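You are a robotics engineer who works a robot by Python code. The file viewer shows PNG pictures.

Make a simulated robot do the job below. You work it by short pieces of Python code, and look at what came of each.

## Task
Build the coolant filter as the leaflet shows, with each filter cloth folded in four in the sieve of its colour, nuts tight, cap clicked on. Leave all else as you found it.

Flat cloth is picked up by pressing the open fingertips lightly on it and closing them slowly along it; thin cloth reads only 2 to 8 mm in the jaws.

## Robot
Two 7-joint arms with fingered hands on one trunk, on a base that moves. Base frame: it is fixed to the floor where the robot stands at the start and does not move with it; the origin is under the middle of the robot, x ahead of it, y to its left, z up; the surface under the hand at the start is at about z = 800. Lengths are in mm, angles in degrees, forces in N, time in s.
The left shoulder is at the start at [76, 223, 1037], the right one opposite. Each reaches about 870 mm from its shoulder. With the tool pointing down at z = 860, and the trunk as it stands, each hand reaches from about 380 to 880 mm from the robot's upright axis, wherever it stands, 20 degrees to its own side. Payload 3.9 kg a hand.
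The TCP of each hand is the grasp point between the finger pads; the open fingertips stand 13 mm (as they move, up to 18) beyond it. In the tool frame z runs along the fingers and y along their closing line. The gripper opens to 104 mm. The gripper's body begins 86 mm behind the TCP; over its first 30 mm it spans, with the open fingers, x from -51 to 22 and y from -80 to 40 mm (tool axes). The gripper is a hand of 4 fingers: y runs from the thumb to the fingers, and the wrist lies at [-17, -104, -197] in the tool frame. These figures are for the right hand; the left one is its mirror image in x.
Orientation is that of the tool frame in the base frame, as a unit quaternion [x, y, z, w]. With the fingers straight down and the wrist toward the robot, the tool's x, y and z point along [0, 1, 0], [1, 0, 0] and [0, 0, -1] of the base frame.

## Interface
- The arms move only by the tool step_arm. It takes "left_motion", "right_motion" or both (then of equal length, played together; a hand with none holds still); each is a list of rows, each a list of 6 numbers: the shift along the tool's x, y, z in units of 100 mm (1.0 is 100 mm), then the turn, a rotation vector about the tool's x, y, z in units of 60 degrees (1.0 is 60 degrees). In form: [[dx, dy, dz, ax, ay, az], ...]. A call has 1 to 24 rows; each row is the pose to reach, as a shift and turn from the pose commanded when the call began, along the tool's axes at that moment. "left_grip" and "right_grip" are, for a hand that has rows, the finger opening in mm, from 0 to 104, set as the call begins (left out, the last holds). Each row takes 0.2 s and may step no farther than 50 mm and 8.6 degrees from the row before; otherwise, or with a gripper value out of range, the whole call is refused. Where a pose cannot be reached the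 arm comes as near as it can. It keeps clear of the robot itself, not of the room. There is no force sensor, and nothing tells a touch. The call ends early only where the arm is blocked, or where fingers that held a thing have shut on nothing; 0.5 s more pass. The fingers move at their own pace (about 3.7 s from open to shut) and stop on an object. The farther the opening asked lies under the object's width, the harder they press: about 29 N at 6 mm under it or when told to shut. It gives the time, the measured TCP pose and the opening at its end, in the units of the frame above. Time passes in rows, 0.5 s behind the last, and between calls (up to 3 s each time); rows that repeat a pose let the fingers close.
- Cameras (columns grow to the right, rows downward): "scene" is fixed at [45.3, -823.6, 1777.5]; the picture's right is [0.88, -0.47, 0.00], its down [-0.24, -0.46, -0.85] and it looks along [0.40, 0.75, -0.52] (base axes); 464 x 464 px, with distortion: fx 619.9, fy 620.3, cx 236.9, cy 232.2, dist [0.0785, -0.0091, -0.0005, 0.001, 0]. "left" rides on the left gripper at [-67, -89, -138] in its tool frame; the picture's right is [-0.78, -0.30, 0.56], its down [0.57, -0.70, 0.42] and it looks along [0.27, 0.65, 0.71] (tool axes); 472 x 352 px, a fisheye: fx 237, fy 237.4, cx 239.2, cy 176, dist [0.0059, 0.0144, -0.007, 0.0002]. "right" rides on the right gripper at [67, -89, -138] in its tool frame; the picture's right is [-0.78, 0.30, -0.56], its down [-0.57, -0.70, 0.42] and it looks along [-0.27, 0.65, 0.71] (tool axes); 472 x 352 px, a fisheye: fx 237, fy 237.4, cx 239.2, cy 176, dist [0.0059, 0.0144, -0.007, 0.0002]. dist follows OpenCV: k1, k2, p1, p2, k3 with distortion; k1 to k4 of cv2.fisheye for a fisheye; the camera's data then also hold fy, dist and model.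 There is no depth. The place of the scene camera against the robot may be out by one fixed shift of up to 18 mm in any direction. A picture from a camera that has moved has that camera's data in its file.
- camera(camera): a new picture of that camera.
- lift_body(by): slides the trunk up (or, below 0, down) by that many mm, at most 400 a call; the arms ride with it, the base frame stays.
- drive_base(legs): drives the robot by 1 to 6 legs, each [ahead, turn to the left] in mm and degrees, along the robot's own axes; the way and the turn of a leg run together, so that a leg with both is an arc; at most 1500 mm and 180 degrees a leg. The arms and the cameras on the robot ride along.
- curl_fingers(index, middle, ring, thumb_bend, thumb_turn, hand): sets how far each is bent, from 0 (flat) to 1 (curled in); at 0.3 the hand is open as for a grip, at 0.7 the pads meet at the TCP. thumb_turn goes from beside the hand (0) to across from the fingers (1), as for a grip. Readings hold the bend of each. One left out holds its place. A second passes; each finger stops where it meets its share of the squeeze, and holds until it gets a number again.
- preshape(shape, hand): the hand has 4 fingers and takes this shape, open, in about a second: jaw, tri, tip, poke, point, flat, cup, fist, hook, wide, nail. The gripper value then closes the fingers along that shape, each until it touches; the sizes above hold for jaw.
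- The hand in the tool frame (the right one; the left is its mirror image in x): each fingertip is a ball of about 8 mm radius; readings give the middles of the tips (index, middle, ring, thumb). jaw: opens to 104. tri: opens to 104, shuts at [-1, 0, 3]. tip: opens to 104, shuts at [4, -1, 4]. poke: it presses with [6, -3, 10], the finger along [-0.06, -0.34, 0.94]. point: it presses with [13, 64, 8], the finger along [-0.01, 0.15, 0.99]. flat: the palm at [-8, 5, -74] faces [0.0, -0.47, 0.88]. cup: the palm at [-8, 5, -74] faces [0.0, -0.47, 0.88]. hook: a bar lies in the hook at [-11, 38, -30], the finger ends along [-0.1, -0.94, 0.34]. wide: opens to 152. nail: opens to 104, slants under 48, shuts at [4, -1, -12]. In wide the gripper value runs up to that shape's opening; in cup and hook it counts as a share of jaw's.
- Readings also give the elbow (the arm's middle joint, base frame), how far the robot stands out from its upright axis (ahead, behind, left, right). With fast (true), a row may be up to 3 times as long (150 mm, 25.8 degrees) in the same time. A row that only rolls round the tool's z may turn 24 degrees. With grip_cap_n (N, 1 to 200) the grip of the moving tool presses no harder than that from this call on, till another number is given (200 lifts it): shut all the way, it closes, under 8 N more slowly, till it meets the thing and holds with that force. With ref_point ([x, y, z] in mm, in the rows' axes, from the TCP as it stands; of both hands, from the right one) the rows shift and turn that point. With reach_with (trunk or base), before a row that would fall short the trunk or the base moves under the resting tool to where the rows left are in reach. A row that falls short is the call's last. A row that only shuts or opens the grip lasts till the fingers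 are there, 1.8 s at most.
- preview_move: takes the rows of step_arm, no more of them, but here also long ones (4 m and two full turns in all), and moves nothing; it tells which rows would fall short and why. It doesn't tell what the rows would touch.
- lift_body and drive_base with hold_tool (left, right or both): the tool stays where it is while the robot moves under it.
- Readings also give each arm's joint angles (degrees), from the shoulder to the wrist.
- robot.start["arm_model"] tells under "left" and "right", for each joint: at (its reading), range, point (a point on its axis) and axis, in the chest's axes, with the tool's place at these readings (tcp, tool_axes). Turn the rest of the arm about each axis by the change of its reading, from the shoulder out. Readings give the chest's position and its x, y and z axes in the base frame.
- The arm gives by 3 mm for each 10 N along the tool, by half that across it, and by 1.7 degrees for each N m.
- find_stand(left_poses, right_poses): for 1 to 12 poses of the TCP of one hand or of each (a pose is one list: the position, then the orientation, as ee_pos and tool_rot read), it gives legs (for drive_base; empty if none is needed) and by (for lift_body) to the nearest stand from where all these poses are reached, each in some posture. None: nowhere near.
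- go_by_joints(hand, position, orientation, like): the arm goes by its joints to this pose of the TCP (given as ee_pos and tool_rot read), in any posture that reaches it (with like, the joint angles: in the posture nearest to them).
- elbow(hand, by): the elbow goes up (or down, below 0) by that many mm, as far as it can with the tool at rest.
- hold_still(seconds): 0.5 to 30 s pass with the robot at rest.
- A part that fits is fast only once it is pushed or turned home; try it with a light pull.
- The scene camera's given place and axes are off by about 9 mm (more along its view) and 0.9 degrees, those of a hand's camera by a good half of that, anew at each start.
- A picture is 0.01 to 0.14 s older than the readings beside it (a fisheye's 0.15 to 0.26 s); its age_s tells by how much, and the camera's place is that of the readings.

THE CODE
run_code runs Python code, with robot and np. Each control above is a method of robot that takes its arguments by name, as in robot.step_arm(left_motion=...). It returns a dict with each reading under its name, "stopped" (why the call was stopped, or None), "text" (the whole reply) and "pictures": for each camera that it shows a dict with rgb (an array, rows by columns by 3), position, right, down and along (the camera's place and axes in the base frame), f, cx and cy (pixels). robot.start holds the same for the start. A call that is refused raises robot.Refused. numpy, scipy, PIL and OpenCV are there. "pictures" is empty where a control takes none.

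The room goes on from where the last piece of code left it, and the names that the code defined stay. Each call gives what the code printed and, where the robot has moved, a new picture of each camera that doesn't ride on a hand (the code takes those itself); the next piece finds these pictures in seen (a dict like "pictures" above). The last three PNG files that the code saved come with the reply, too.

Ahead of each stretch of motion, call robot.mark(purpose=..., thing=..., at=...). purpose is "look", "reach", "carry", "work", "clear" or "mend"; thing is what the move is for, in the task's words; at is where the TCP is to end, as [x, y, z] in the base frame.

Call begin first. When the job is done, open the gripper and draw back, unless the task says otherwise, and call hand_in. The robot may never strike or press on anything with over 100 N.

Request:
begin()

```text
The code runs in /workdir/runs/start0.
time_s: 0.0
left_ee_pos: [476.1, 372.7, 1066.6]
left_tool_rot: [0.71, 0.704, 0.0, -0.003]
left_finger_gap: 103.7
left_shape: jaw
left_bend: [0.3, 0.3, 0.3, 0.3, 0.98]
left_fingertips: [[-12.9, 59.3, 3.3], [11.2, 60.5, 3.7], [34.8, 60.4, 0.3], [-0.5, -60.4, 1.7]]
left_joint angles: [16.3, 85.7, 24.4, 122.7, 86.5, -96.0, 34.5]
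left_elbow: [127.8, 509.0, 1039.0]
right_ee_pos: [620.6, -58.2, 990.2]
right_tool_rot: [0.706, 0.708, -0.001, -0.003]
right_finger_gap: 103.7
right_shape: jaw
right_bend: [0.3, 0.3, 0.3, 0.3, 0.98]
right_fingertips: [[11.9, 59.8, 3.2], [-10.5, 59.5, 4.3], [-35.0, 59.5, 0.2], [0.5, -60.5, 1.0]]
right_joint angles: [92.1, 54.9, -63.3, 86.1, -107.3, 81.5, -128.7]
right_elbow: [335.1, -358.9, 1124.2]
trunk travel left (down, up): [-489.0, 451.0]
robot x, y, heading: [0.2, -0.2, -0.2]
stands out: [700.0, 240.0, 580.0, 430.0]
chest position: [-0.1, 0.1, 1036.5]
chest axes: [[1.0, 0.0, -0.0002], [0.0, 1.0, -0.0001], [0.0002, 0.0001, 1.0]]
at 0 s; pictures: scene
```

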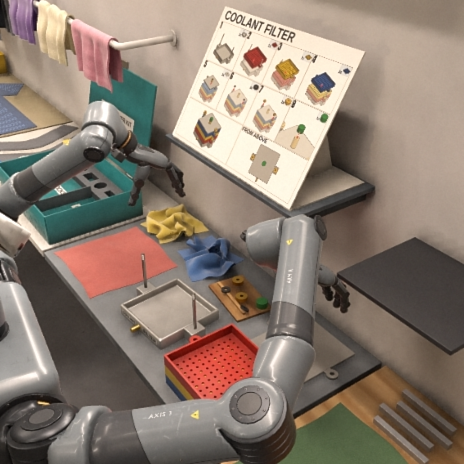

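```python
from PIL import Image
import cv2, json
print(robot.start.keys())
print(robot.start['arm_model'])
def save(p,name,s=2):
    im=Image.fromarray(p['rgb']); im=im.resize((im.width*s,im.height*s),Image.LANCZOS); im.save(name)
P={}
for c in ['scene','left','right']:
    r=robot.camera(camera=c)
    P[c]=r['pictures'][c]
    print(c,{k:v for k,v in P[c].items() if k!='rgb'})
    save(P[c],c+'.png',3 if c=='scene' else 2)
print(r['text'])
```

```text
dict_keys(['stopped', 'text', 'time_s', 'left_ee_pos', 'left_tool_rot', 'left_finger_gap', 'left_shape', 'left_bend', 'left_fingertips', 'left_joint angles', 'left_elbow', 'right_ee_pos', 'right_tool_rot', 'right_finger_gap', 'right_shape', 'right_bend', 'right_fingertips', 'right_joint angles', 'right_elbow', 'trunk travel left (down, up)', 'robot x, y, heading', 'stands out', 'chest position', 'chest axes', 'pictures', 'arm_model'])
{'left': {'at': [16.25, 85.73, 24.44, 122.66, 86.47, -95.98, 34.45], 'range': [[-66.0, 170.0], [-23.0, 147.0], [-147.0, 147.0], [2.0, 144.0], [-164.0, 164.0], [-115.0, 115.0], [-172.0, 172.0]], 'point': [[69.8, 153.4, 0.1], [75.6, 222.7, 0.9], [84.4, 308.8, -4.3], [128.0, 508.6, 2.6], [207.2, 470.8, 73.8], [372.2, 389.2, 227.5], [405.1, 389.1, 183.5]], 'axis': [[0.0001, -0.9553, -0.2956], [0.96, -0.0827, 0.2675], [-0.1024, -0.9929, 0.0603], [0.6344, -0.1119, -0.7648], [-0.5898, 0.5695, -0.5725], [-0.4596, -0.8197, -0.3419], [-0.5989, 0.0018, 0.8008]], 'slides': [False, False, False, False, False, False, False], 'tcp': [475.8, 372.4, 30.6], 'tool_axes': [[0.008, 1.0, 0.0038], [1.0, -0.008, -0.0036], [-0.0036, 0.0038, -1.0]]}, 'right': {'at': [92.12, 54.88, -63.3, 86.1, -107.32, 81.53, -128.73], 'range': [[-66.0, 170.0], [-23.0, 147.0], [-147.0, 147.0], [2.0, 144.0], [-164.0, 164.0], [-115.0,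 115.0], [-172.0, 172.0]], 'point': [[69.8, -153.6, 0.1], [90.3, -216.9, 20.4], [158.9, -266.8, 38.5], [334.8, -359.0, 87.9], [420.6, -293.4, 121.2], [516.8, -75.8, 151.3], [549.7, -75.7, 107.2]], 'axis': [[-0.0001, -0.9554, 0.2954], [0.0372, -0.2952, -0.9547], [0.7908, -0.5754, 0.2087], [-0.3078, -0.079, 0.9482], [0.5816, 0.7731, 0.2532], [-0.6273, 0.6244, -0.4655], [0.5979, 0.0031, -0.8015]], 'slides': [False, False, False, False, False, False, False], 'tcp': [620.3, -58.4, -45.8], 'tool_axes': [[-0.0032, 1.0, 0.0015], [1.0, 0.0032, -0.0049], [-0.0049, 0.0015, -1.0]]}}
scene {'position': array([  45.3, -823.6, 1777.5]), 'right': array([ 0.8843, -0.4669,  0.    ]), 'down': array([-0.2447, -0.4635, -0.8516]), 'along': array([ 0.3976,  0.7531, -0.5242]), 'f': 619.9, 'cx': 236.9, 'cy': 232.2, 'fy': 620.3, 'dist': array([ 0.0785, -0.0091, -0.0005,  0.001 ,  0.    ]), 'model': 'radial', 'age_s': 0.052}
left {'position': array([ 386.4,  306.1, 1204.1]), 'right': array([-0.3046, -0.772 , -0.5579]), 'down': array([-0.6988,  0.5791, -0.42  ]), 'along': array([ 0.6473,  0.262 , -0.7158]), 'f': 237.0, 'cx': 239.2, 'cy': 176.0, 'fy': 237.4, 'dist': array([ 0.0059,  0.0144, -0.007 ,  0.0002]), 'model': 'fisheye', 'age_s': 0.201}
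right {'position': array([ 532.3,    9. , 1129. ]), 'right': array([ 0.3021, -0.775 ,  0.5551]), 'down': array([-0.7018, -0.5749, -0.4207]), 'along': array([ 0.6451, -0.2624, -0.7176]), 'f': 237.0, 'cx': 239.2, 'cy': 176.0, 'fy': 237.4, 'dist': array([ 0.0059,  0.0144, -0.007 ,  0.0002]), 'model': 'fisheye', 'age_s': 0.223}
taken
at 0 s; pictures: scene.png, left.png, right.png
```

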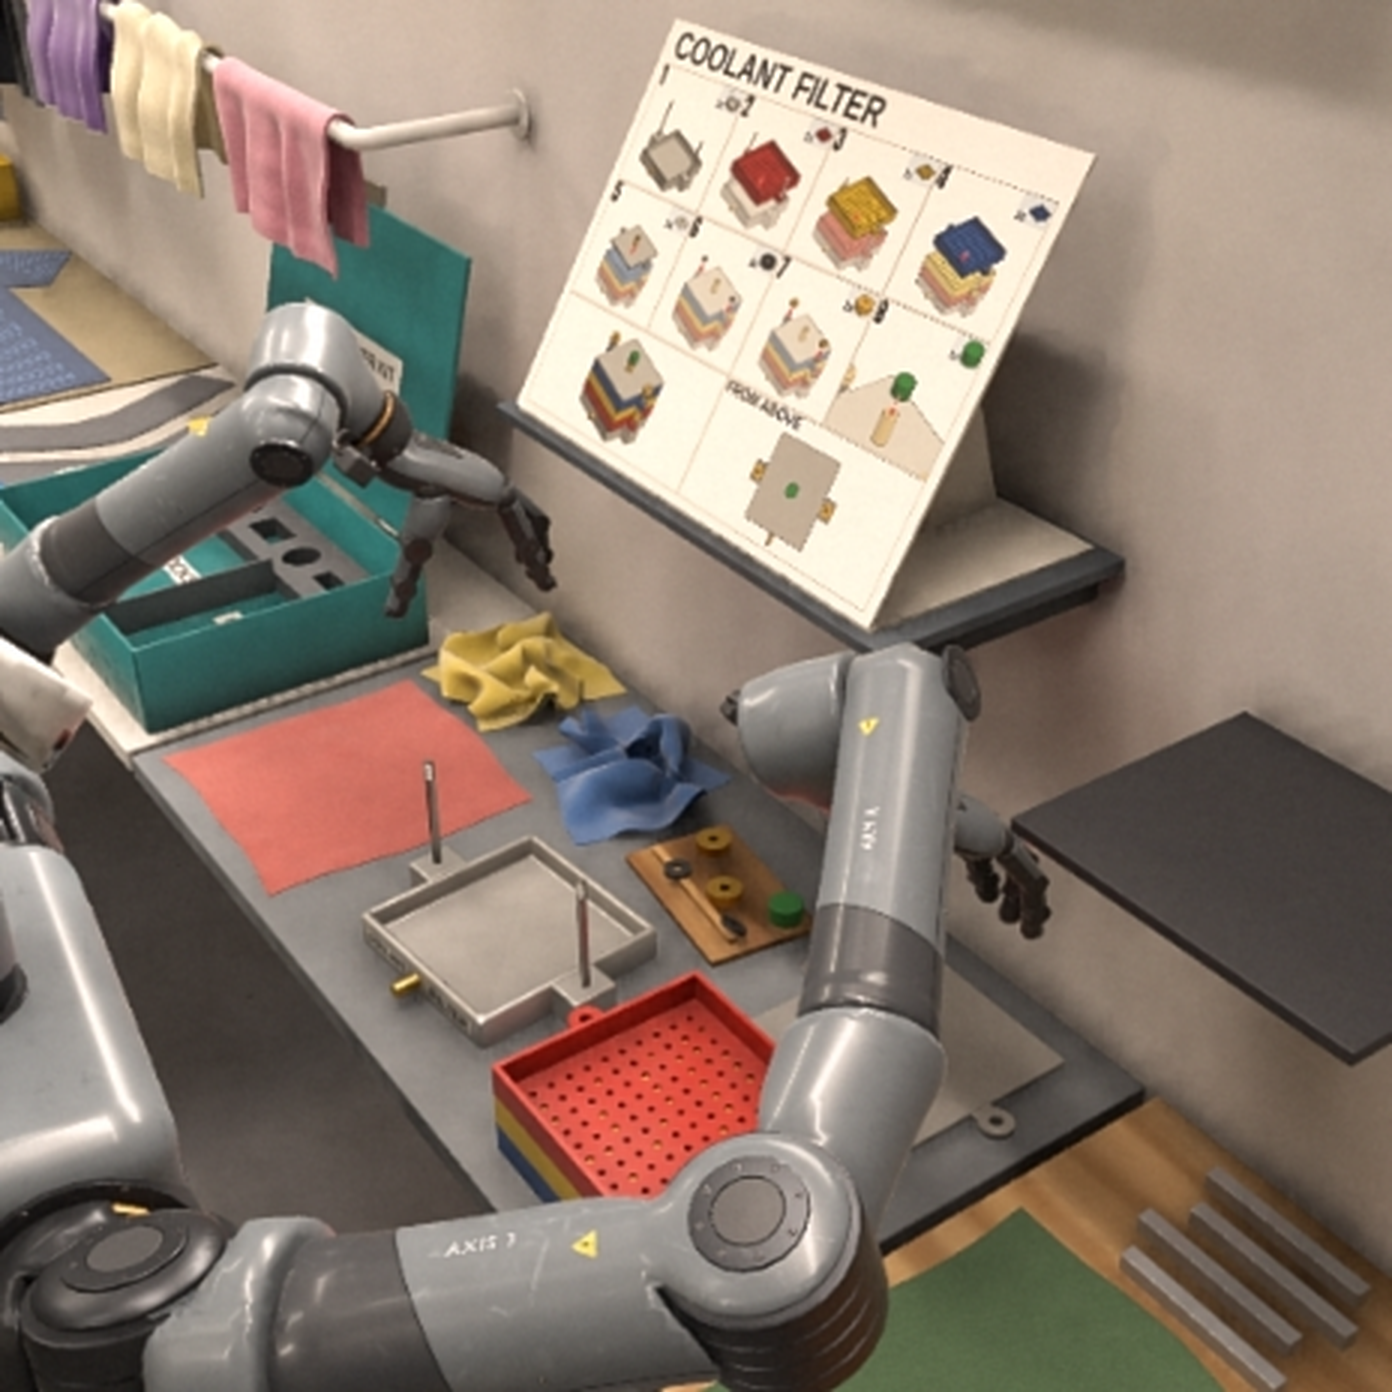

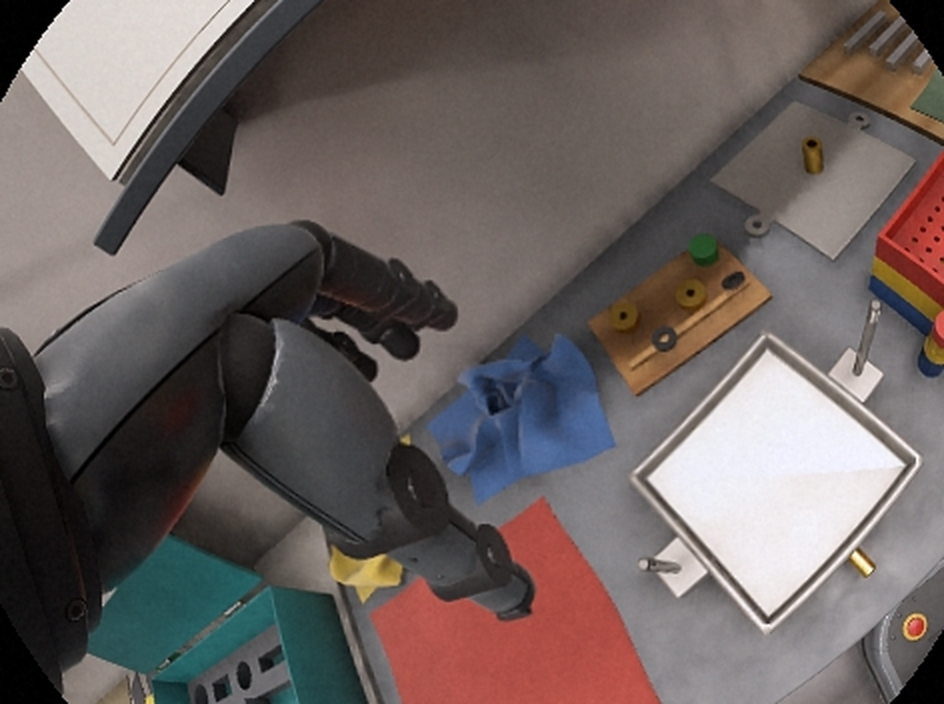

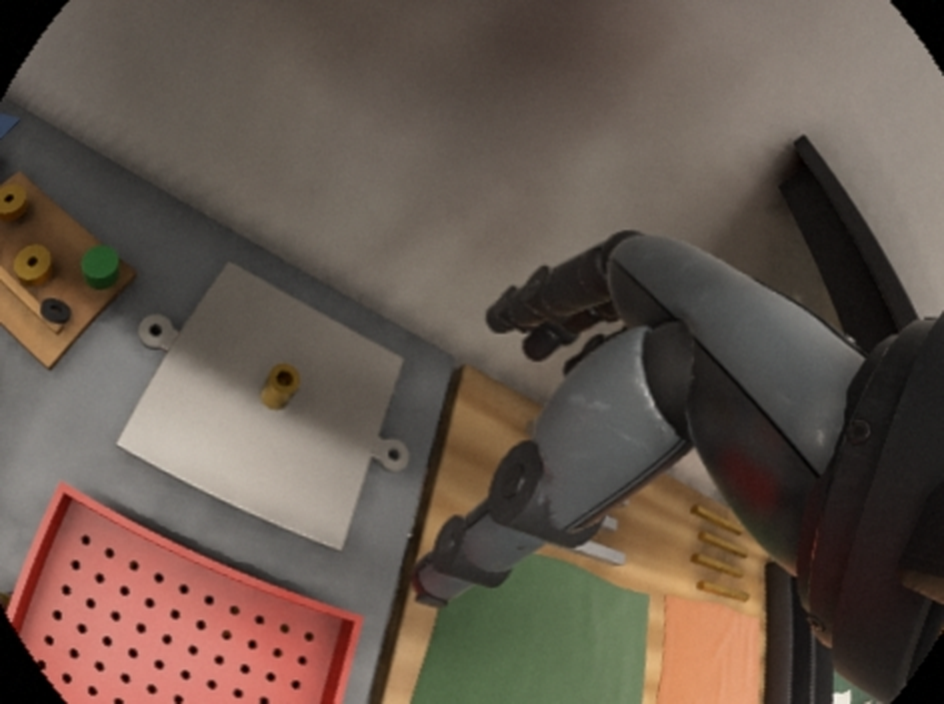

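```python
def avg(c,n=8):
    ims=[]
    for i in range(n):
        p=robot.camera(camera=c)['pictures'][c]; ims.append(p['rgb'].astype(float))
    p=dict(p); p['rgb']=np.clip(np.mean(ims,0),0,255).astype(np.uint8); return p
S=avg('scene',10)
def crop(p,box,name,s=6):
    im=Image.fromarray(p['rgb']).crop(box); im=im.resize((im.width*s,im.height*s),Image.BICUBIC); im.save(name)
crop(S,(165,0,375,215),'a.png',6)
src=np.float32([[676/3,20/3],[1095/3,155/3],[873/3,627/3],[518/3,405/3]])-0.5+0.5/3
M=cv2.getPerspectiveTransform(src,np.float32([[0,0],[1400,0],[1400,1100],[0,1100]]))
Image.fromarray(cv2.warpPerspective(S['rgb'],M,(1400,1100),flags=cv2.INTER_CUBIC)).save('b.png')
crop(S,(40,190,390,420),'c.png',4)
```

```text
at 0 s; pictures: a.png, b.png, c.png
```

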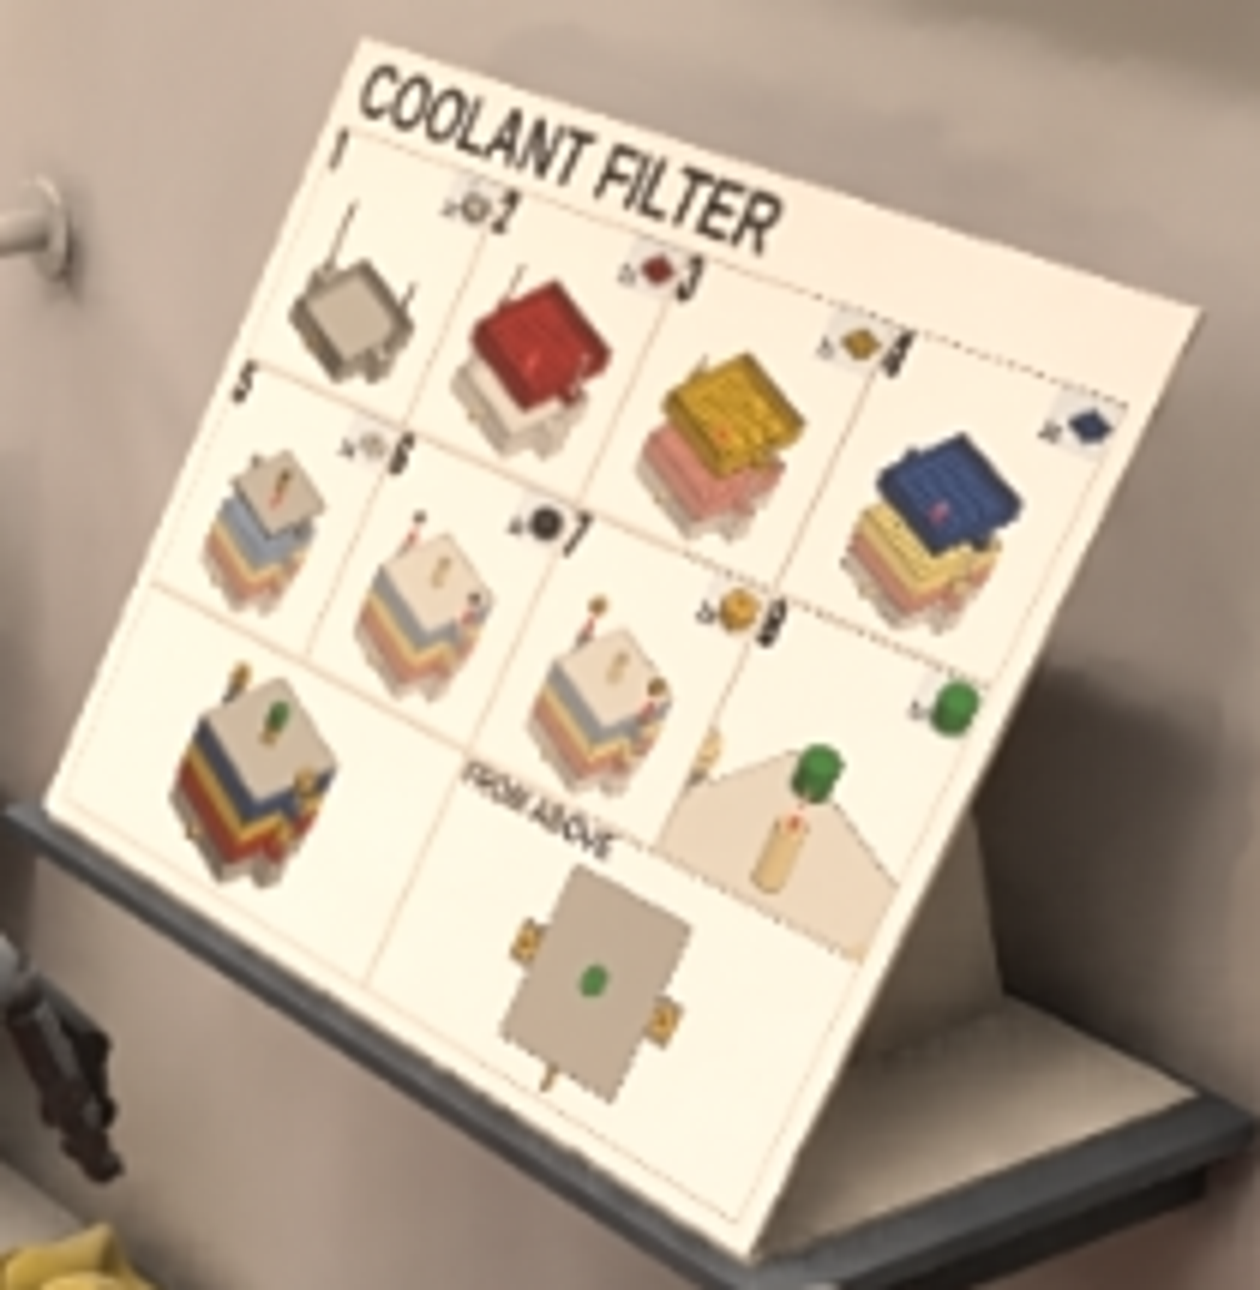

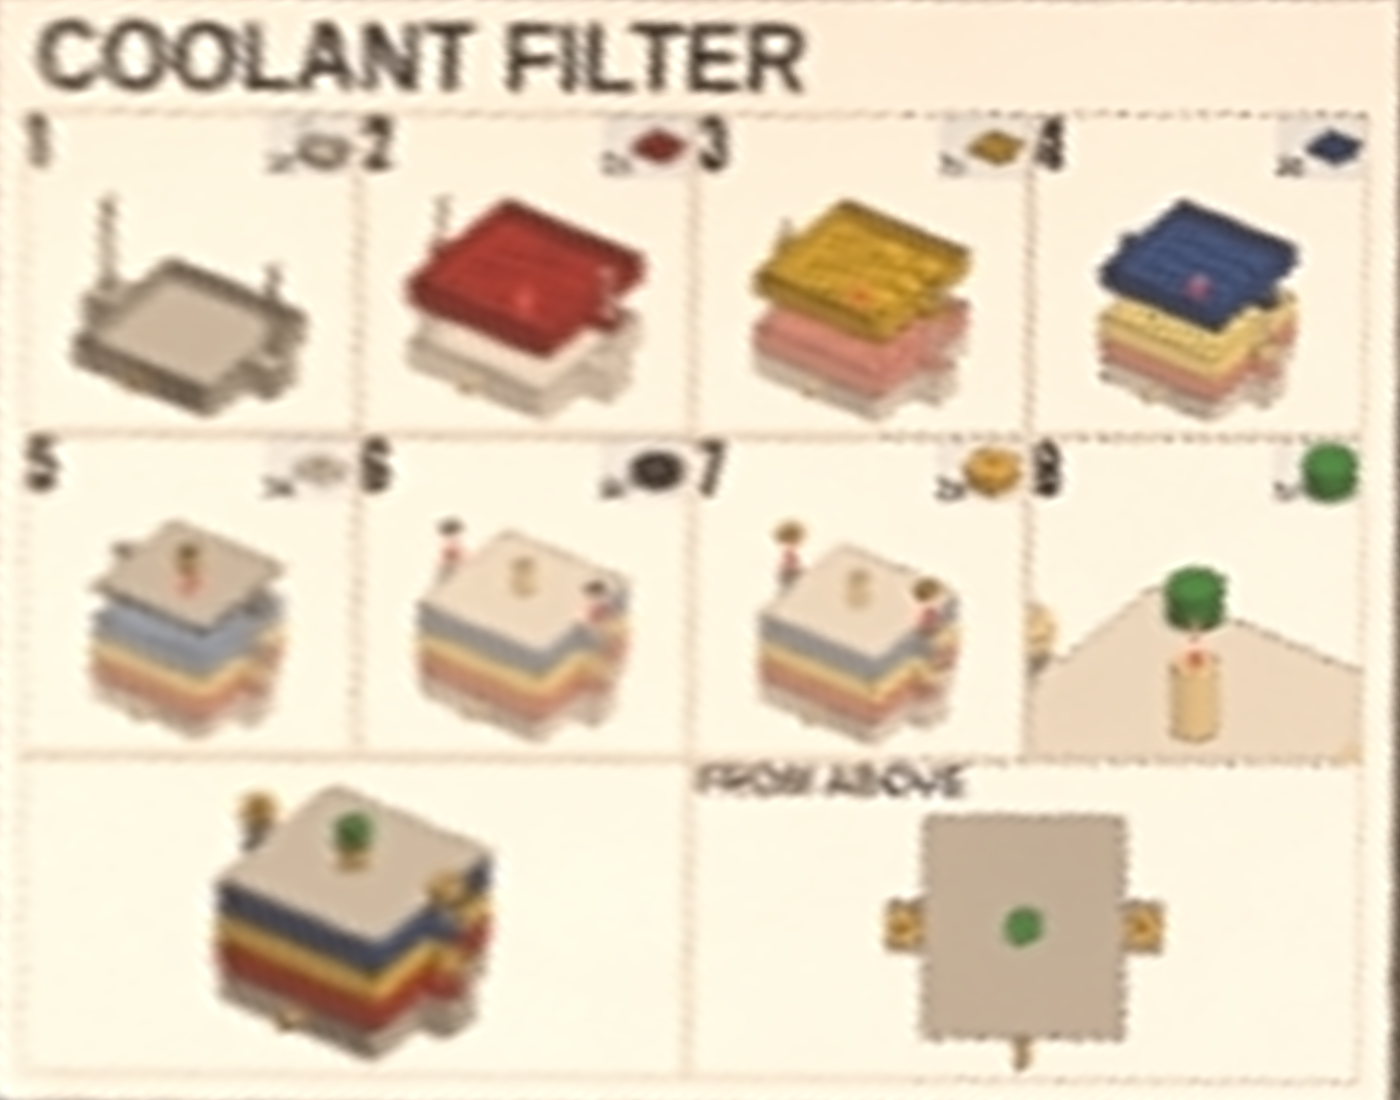

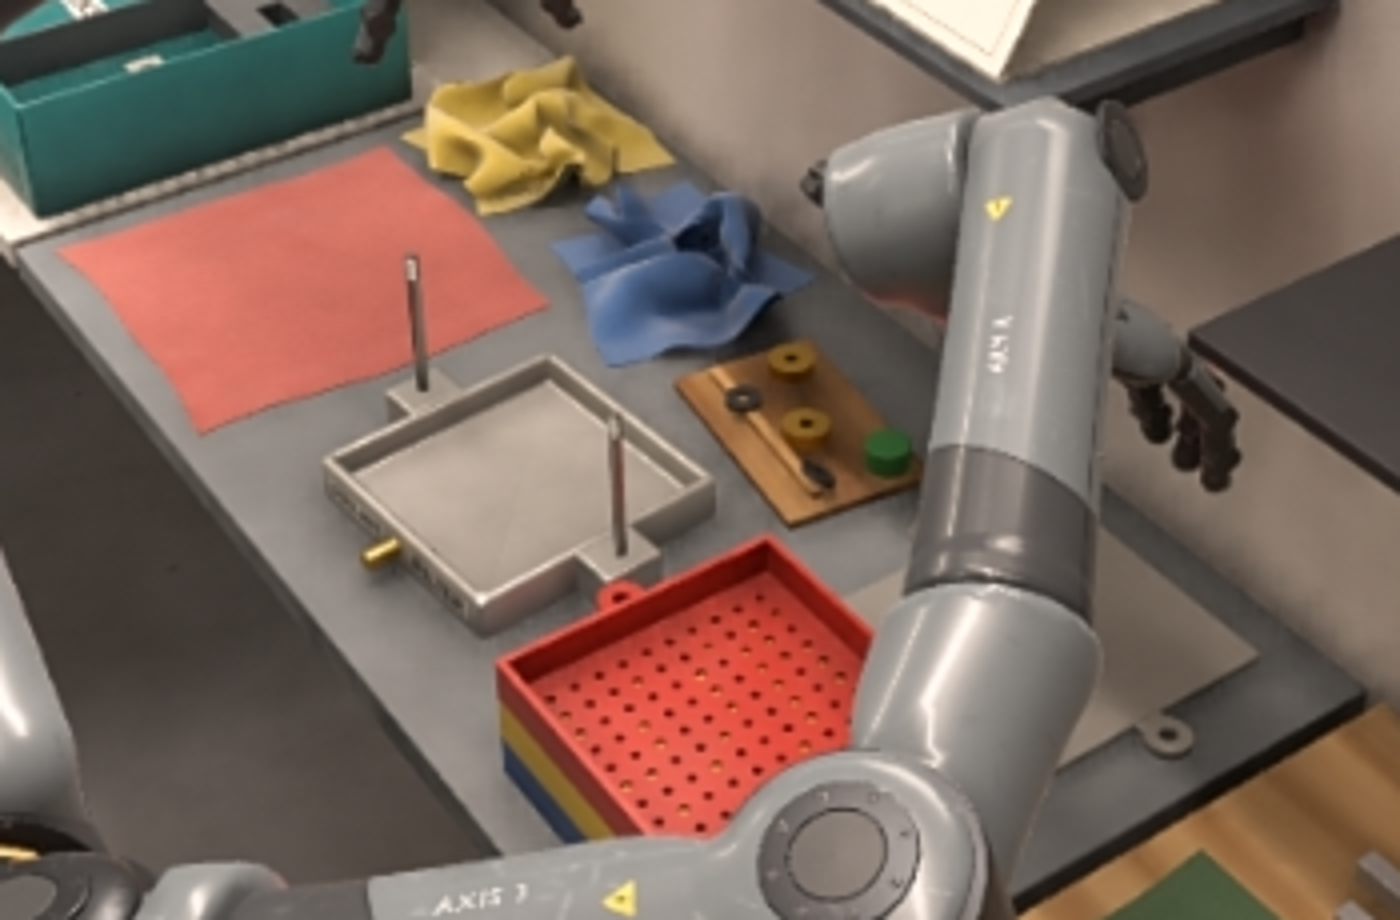

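```python
from scipy.spatial.transform import Rotation as Rot
def camR(p): return np.array([p['right'],p['down'],p['along']],float)
def proj(p,X):
    X=np.atleast_2d(np.array(X,float)); c=(X-np.array(p['position']))@camR(p).T
    d=p['dist']
    if p['model']=='fisheye':
        r=np.hypot(c[:,0],c[:,1])+1e-9; th=np.arctan2(r,c[:,2])
        td=th*(1+d[0]*th**2+d[1]*th**4+d[2]*th**6+d[3]*th**8)
        x=c[:,0]/r*td; y=c[:,1]/r*td
    else:
        a=c[:,0]/c[:,2]; b=c[:,1]/c[:,2]; r2=a*a+b*b
        k=1+d[0]*r2+d[1]*r2**2+d[4]*r2**3
        x=a*k+2*d[2]*a*b+d[3]*(r2+2*a*a); y=b*k+d[2]*(r2+2*b*b)+2*d[3]*a*b
    return np.stack([x*p['f']+p['cx'],y*p['fy']+p['cy']],1)
def ray(p,u,v):
    x=(u-p['cx'])/p['f']; y=(v-p['cy'])/p['fy']; d=p['dist']
    if p['model']=='fisheye':
        td=np.hypot(x,y)+1e-12; th=td
        for i in range(30): th=td/(1+d[0]*th**2+d[1]*th**4+d[2]*th**6+d[3]*th**8)
        c=np.array([x/td*np.sin(th),y/td*np.sin(th),np.cos(th)])
    else:
        a,b=x,y
        for i in range(30):
            r2=a*a+b*b;k=1+d[0]*r2+d[1]*r2**2+d[4]*r2**3
            a,b=(x-2*d[2]*a*b-d[3]*(r2+2*a*a))/k,(y-d[2]*(r2+2*b*b)-2*d[3]*a*b)/k
        c=np.array([a,b,1.]); c/=np.linalg.norm(c)
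    w=c@camR(p); return w/np.linalg.norm(w)
def hit(p,u,v,z):
    w=ray(p,u,v); o=np.array(p['position'],float); return o+w*(z-o[2])/w[2]
def tri(obs):
    A=np.zeros((3,3));b=np.zeros(3)
    for p,u,v in obs:
        w=ray(p,u,v); M=np.eye(3)-np.outer(w,w); A+=M; b+=M@np.array(p['position'],float)
    X=np.linalg.solve(A,b)
    res=[np.linalg.norm(np.cross(X-p['position'],ray(p,u,v))) for p,u,v in obs]
    return X.round(1),np.round(res,1)
from PIL import ImageDraw
def ortho(p,z,xr,yr,s=2,name=None,grid=50):
    # picture: up = +x, left = +y
    xs=np.arange(xr[1],xr[0],-1/s); ys=np.arange(yr[1],yr[0],-1/s)
    XX,YY=np.meshgrid(xs,ys,indexing='ij')
    X=np.stack([XX.ravel(),YY.ravel(),np.full(XX.size,z)],1)
    uv=proj(p,X).astype(np.float32).reshape(len(xs),len(ys),2)
    im=cv2.remap(p['rgb'],uv[...,0],uv[...,1],cv2.INTER_CUBIC)
    if grid:
        I=Image.fromarray(im); D=ImageDraw.Draw(I,'RGBA')
        for x in range(int(np.ceil(xr[0]/grid)*grid),int(xr[1])+1,grid):
            r=(xr[1]-x)*s; D.line([(0,r),(I.width,r)],fill=(0,255,255,80)); D.text((2,r+1),str(x),fill=(255,255,0,255))
        for y in range(int(np.ceil(yr[0]/grid)*grid),int(yr[1])+1,grid):
            c=(yr[1]-y)*s; D.line([(c,0),(c,I.height)],fill=(0,255,255,80)); D.text((c+2,2),str(y),fill=(255,255,0,255))
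        im=np.array(I)
    if name: Image.fromarray(im).save(name)
    return im
L0=avg('left',6); R0=avg('right',6)
def px(p,u,v,s,o=(0,0)): return (p,(u+0.5)/s-0.5+o[0],(v+0.5)/s-0.5+o[1])
sc=lambda u,v: px(S,u,v,4,(40,190))
l=lambda u,v: px(L0,u,v,2); r_=lambda u,v: px(R0,u,v,2)
for n,o in dict(cap=[sc(886,443),l(705,246),r_(100,264)],nut1=[sc(790,357),l(623,314),r_(9,198)],nut2=[sc(805,423),l(690,293),r_(33,262)],
  boardc=[sc(790,525),l(773,297),r_(50,366)],lidc=[sc(1260,656),l(796,100),r_(403,358)],lidear=[sc(1168,734),l(860,120),r_(394,455)],
  redcl=[sc(549,303),l(543,497)], rodL=[sc(411,258),l(645,565)],rodR=[sc(615,418),l(876,303)],rodLb=[sc(422,388),l(678,568)],rodRb=[sc(621,552),l(857,372)],
  tr1=[sc(548,355),l(632,473)],tr2=[sc(713,479),l(768,333)],tr3=[sc(478,603),l(921,460)],tr4=[sc(323,462),l(767,632)],
  sv=[sc(768,536),l(877,236),r_(62,484)]).items():
    print(n,tri(o), tri(o[1:]) if len(o)>2 else '')
ortho(S,800,(200,800),(-250,700),1.5,'a.png');ortho(L0,800,(200,800),(-250,700),1.5,'b.png');ortho(R0,800,(200,800),(-250,700),1.5,'c.png')
```

```text
cap (array([651.2, 187.3, 846.5]), array([13.5,  5.9, 15.9])) (array([663.9, 184.7, 821.1]), array([1.5, 1.5]))
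nut1 (array([643.1, 291.4, 844.7]), array([15.3,  2.5, 16.9])) (array([654.5, 292.2, 822.3]), array([3.5, 3.5]))
nut2 (array([620.6, 229.7, 843.2]), array([14.6,  4.2, 16.8])) (array([631.7, 228.3, 818.8]), array([2.1, 2.1]))
boardc (array([578.1, 169.8, 826.3]), array([12.9,  5.9, 15.6])) (array([587. , 165.9, 800.3]), array([0.7, 0.7]))
lidc (array([749.1, -39.6, 829.9]), array([5.5, 5.6, 4.4])) (array([757.8, -46.8, 815.4]), array([1.3, 1.3]))
lidear (array([671.5, -65.3, 829.7]), array([4.8, 7.8, 6.9])) (array([683.5, -79. , 806. ]), array([2.3, 2.3]))
redcl (array([532. , 434.2, 851.2]), array([0.6, 0.6])) 
rodL (array([420.5, 358.5, 966.3]), array([2.9, 2.9])) 
rodR (array([466. , 175.5, 954.7]), array([0.4, 0.4])) 
rodLb (array([421.1, 360.3, 870. ]), array([3.7, 3.7])) 
rodRb (array([466.2, 176.5, 859.5]), array([0.1, 0.1])) 
tr1 (array([500.6, 356.5, 870.3]), array([2., 2.])) 
tr2 (array([537.9, 209.6, 859.6]), array([2.5, 2.5])) 
tr3 (array([384.1, 178.5, 855.4]), array([3.5, 3.5])) 
tr4 (array([349.2, 329.6, 860.2]), array([5.8, 5.8])) 
sv (array([526.3,  94.3, 895.2]), array([13.1,  5.9, 15.7])) (array([532.6,  86. , 872.7]), array([0.3, 0.3]))
at 0 s; pictures: a.png, b.png, c.png
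```

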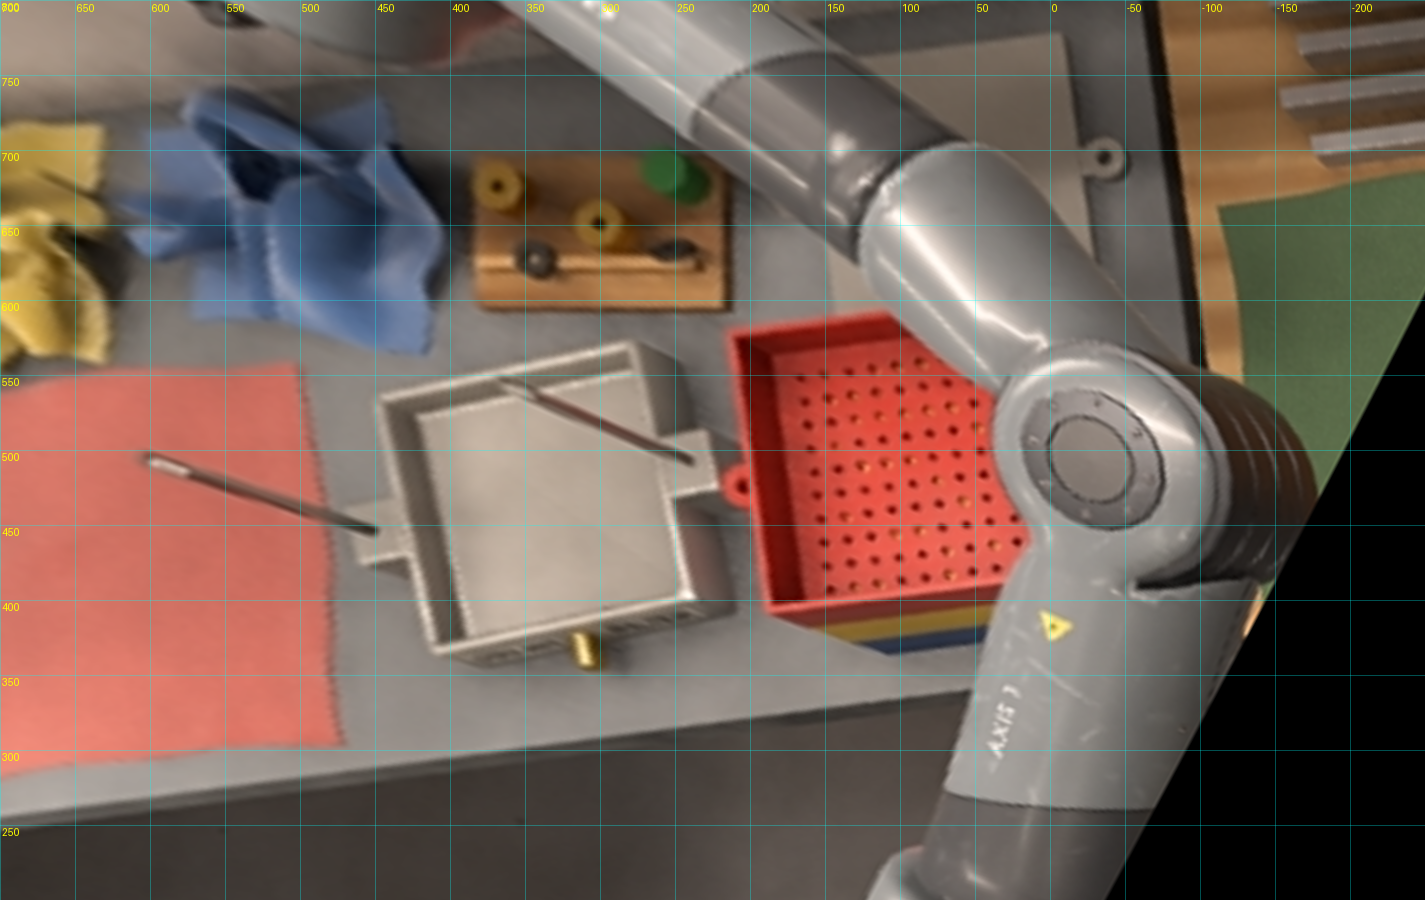

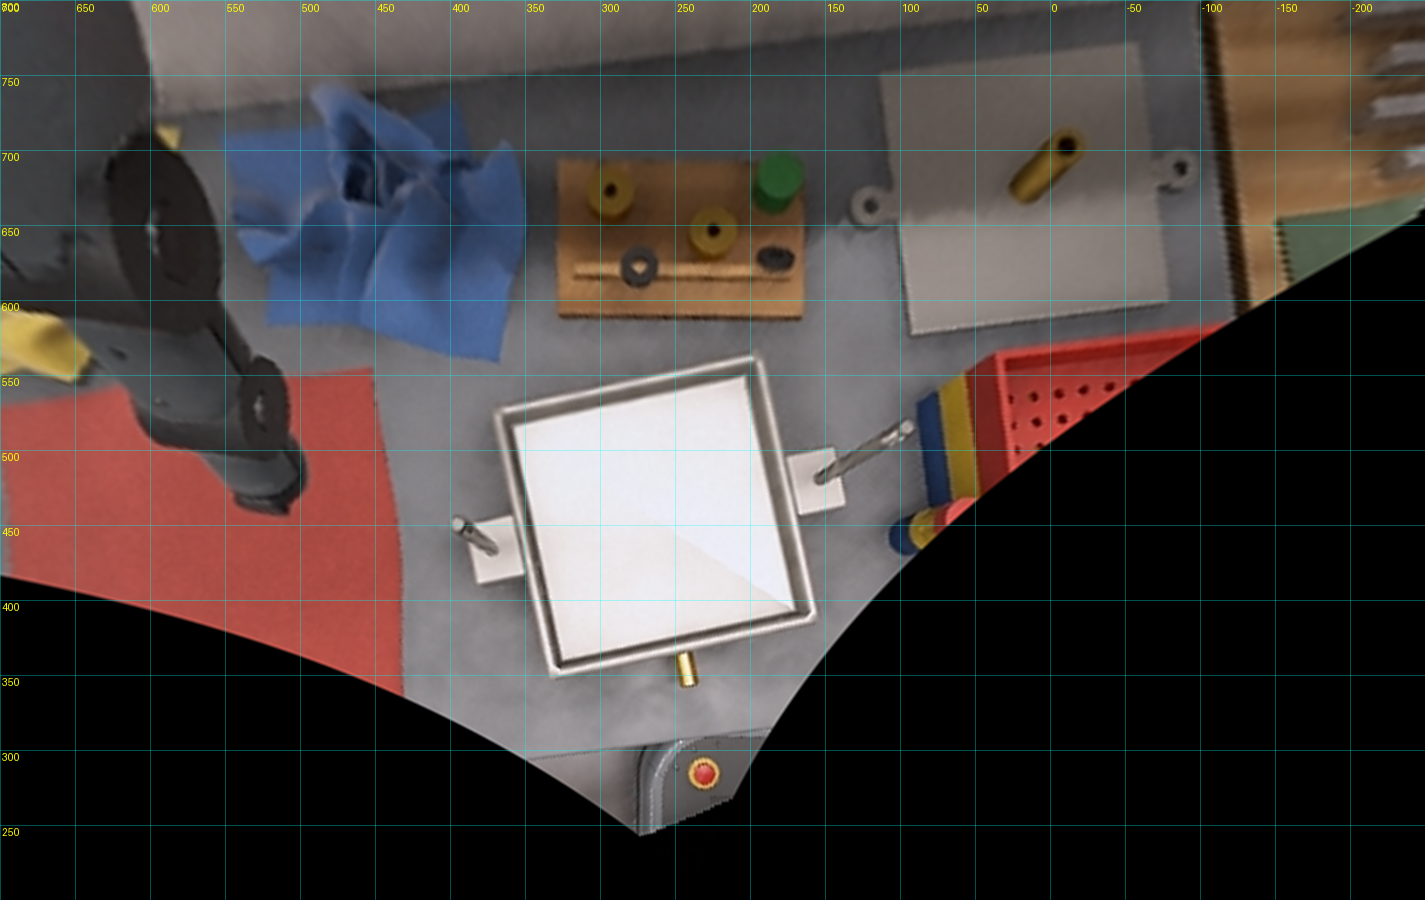

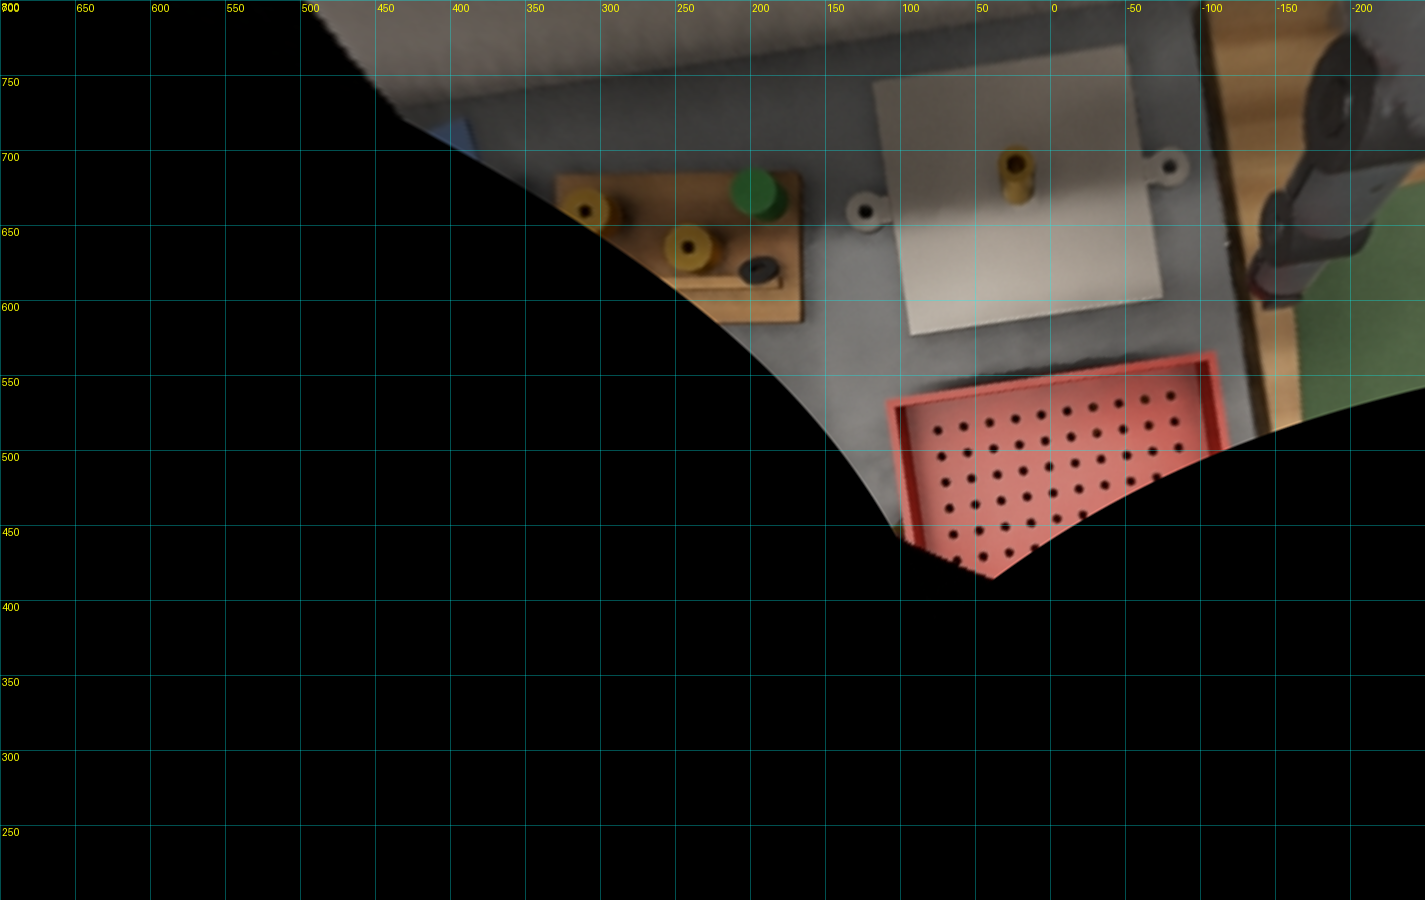

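```python
from scipy.optimize import least_squares
def o2px(p,c,r,z=800,x1=800,y1=700,s=1.5):
    return proj(p,[x1-r/s,y1-c/s,z])[0]
ob={'S':dict(red=(298,362),t1=(379,396),t2=(632,342),t3=(693,602),t4=(433,652),rLt=(143,457),rLb=(376,532),rRt=(497,380),rRb=(692,461),n1=(497,186),n2=(599,222),cap=(662,170),w1=(536,259),lid2=(1061,34),eR=(1104,157),s1=(727,328),b1=(430,353),b2=(386,97),b3=(192,317)),
'L':dict(red=(372,367),t1=(494,409),t2=(760,353),t3=(817,619),t4=(551,677),rLt=(459,523),rLb=(493,549),rRt=(907,427),rRb=(821,479),n1=(610,190),n2=(713,230),cap=(780,175),w1=(639,267),lid1=(880,74),lid2=(1136,42),lid3=(1168,301),lid4=(911,334),eL=(870,206),eR=(1180,168),noz=(1067,146),s1=(996,354),b1=(499,362),b2=(457,100),b3=(267,325)),
'R':dict(n1=(585,211),n2=(688,247),cap=(753,191),lid1=(872,83),lid2=(1125,45),lid3=(1162,296),lid4=(910,334),eL=(866,211),eR=(1169,166),noz=(1016,163),s1=(886,400),b2=(466,118))}
cams={'S':S,'L':L0,'R':R0}
obs={c:{n:o2px(cams[c],*v) for n,v in ob[c].items()} for c in ob}
obs['S']['shelf']=np.array(px(S,499,405,3)[1:]); obs['L']['shelf']=np.array(px(L0,95,243,2)[1:])
obs['S']['leaf']=np.array(px(S,518,405,3)[1:]); obs['L']['leaf']=np.array(px(L0,110,180,2)[1:])
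names=sorted({n for c in obs for n in obs[c]})
def adj(p,d):
    q=dict(p); R=Rot.from_rotvec(np.radians(d[3:6])).as_matrix()
    # d in camera axes
    C=camR(p); q['position']=np.array(p['position'])+d[:3]@C
    C2=R.T@C; q['right'],q['down'],q['along']=C2; return q
X0=np.array([tri([(cams[c],*obs[c][n]) for c in obs if n in obs[c]])[0] for n in names])
def res(v):
    out=[]; X=dict(zip(names,v[18:].reshape(-1,3)))
    for i,c in enumerate('SLR'):
        q=adj(cams[c],v[6*i:6*i+6])
        for n in obs[c]: out+=list((proj(q,X[n])[0]-obs[c][n])/(0.6 if n not in('shelf','leaf') else 3))
        out+=list(v[6*i:6*i+3]/(15 if c=='S' else 4))+list(v[6*i+3:6*i+6]/(0.7 if c=='S' else 0.45))
    for n in ['red','b1','b2','b3']: out.append((X[n][2]-802)/3)
    for g in (['t1','t2','t3','t4'],['lid1','lid2','lid3','lid4','eL','eR'],['rLt','rRt'],['rLb','rRb'],['n1','n2']):
        zz=np.array([X[n][2] for n in g]); out+=list((zz-zz.mean())/0.7)
    for a,b in (('rLt','rLb'),('rRt','rRb')): out+=list((X[a]-X[b])[:2]/0.5)
    return np.array(out)
f=least_squares(res,np.r_[np.zeros(18),X0.ravel()],loss='soft_l1')
print(f.cost,f.x[:18].reshape(3,6).round(2))
XX=dict(zip(names,f.x[18:].reshape(-1,3)))
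for n in names: print(n,XX[n].round(1))
dS,dL,dR=f.x[:18].reshape(3,6)
Sc=adj(S,dS)
ortho(Sc,800,(200,850),(-200,900),1.3,'a.png')
```

```text
9.565845750870302 [[ 1.402e+01  2.027e+01 -8.900e+00 -1.700e-01 -2.000e-02 -1.700e-01]
 [ 1.010e+00 -1.900e-01  3.560e+00 -4.200e-01  1.700e-01 -3.800e-01]
 [-2.900e-01 -4.800e-01 -5.040e+00 -2.300e-01  1.000e-01  6.700e-01]]
b1 [556.4 366.1 801. ]
b2 [725.2 394.5 802.3]
b3 [578.6 518.1 802.3]
cap [663.7 189.2 823.8]
eL [657.8 124.5 805. ]
eR [684.8 -77.3 805.1]
leaf [ 535.8  396.  1206.9]
lid1 [743.  119.4 805.1]
lid2 [765.8 -48.7 804.9]
lid3 [598.5 -71.5 804.9]
lid4 [575.4  96.3 804.9]
n1 [652.8 294.9 823.8]
n2 [629.4 230.4 823.7]
noz [671.6  22.9 839.3]
rLb [429.7 364.4 829.3]
rLt [429.8 364.3 930.6]
rRb [474.3 164.4 829.3]
rRt [474.3 164.4 930.6]
red [550.9 449.1 802.6]
s1 [531.1  89.9 878.2]
shelf [ 528.2  414.9 1200.2]
t1 [515.8 364.8 828.2]
t2 [551.  202.3 828.4]
t3 [387.6 165.1 828.1]
t4 [351.8 328.8 828.3]
w1 [609.  275.9 818.6]
at 0 s; pictures: a.png
```

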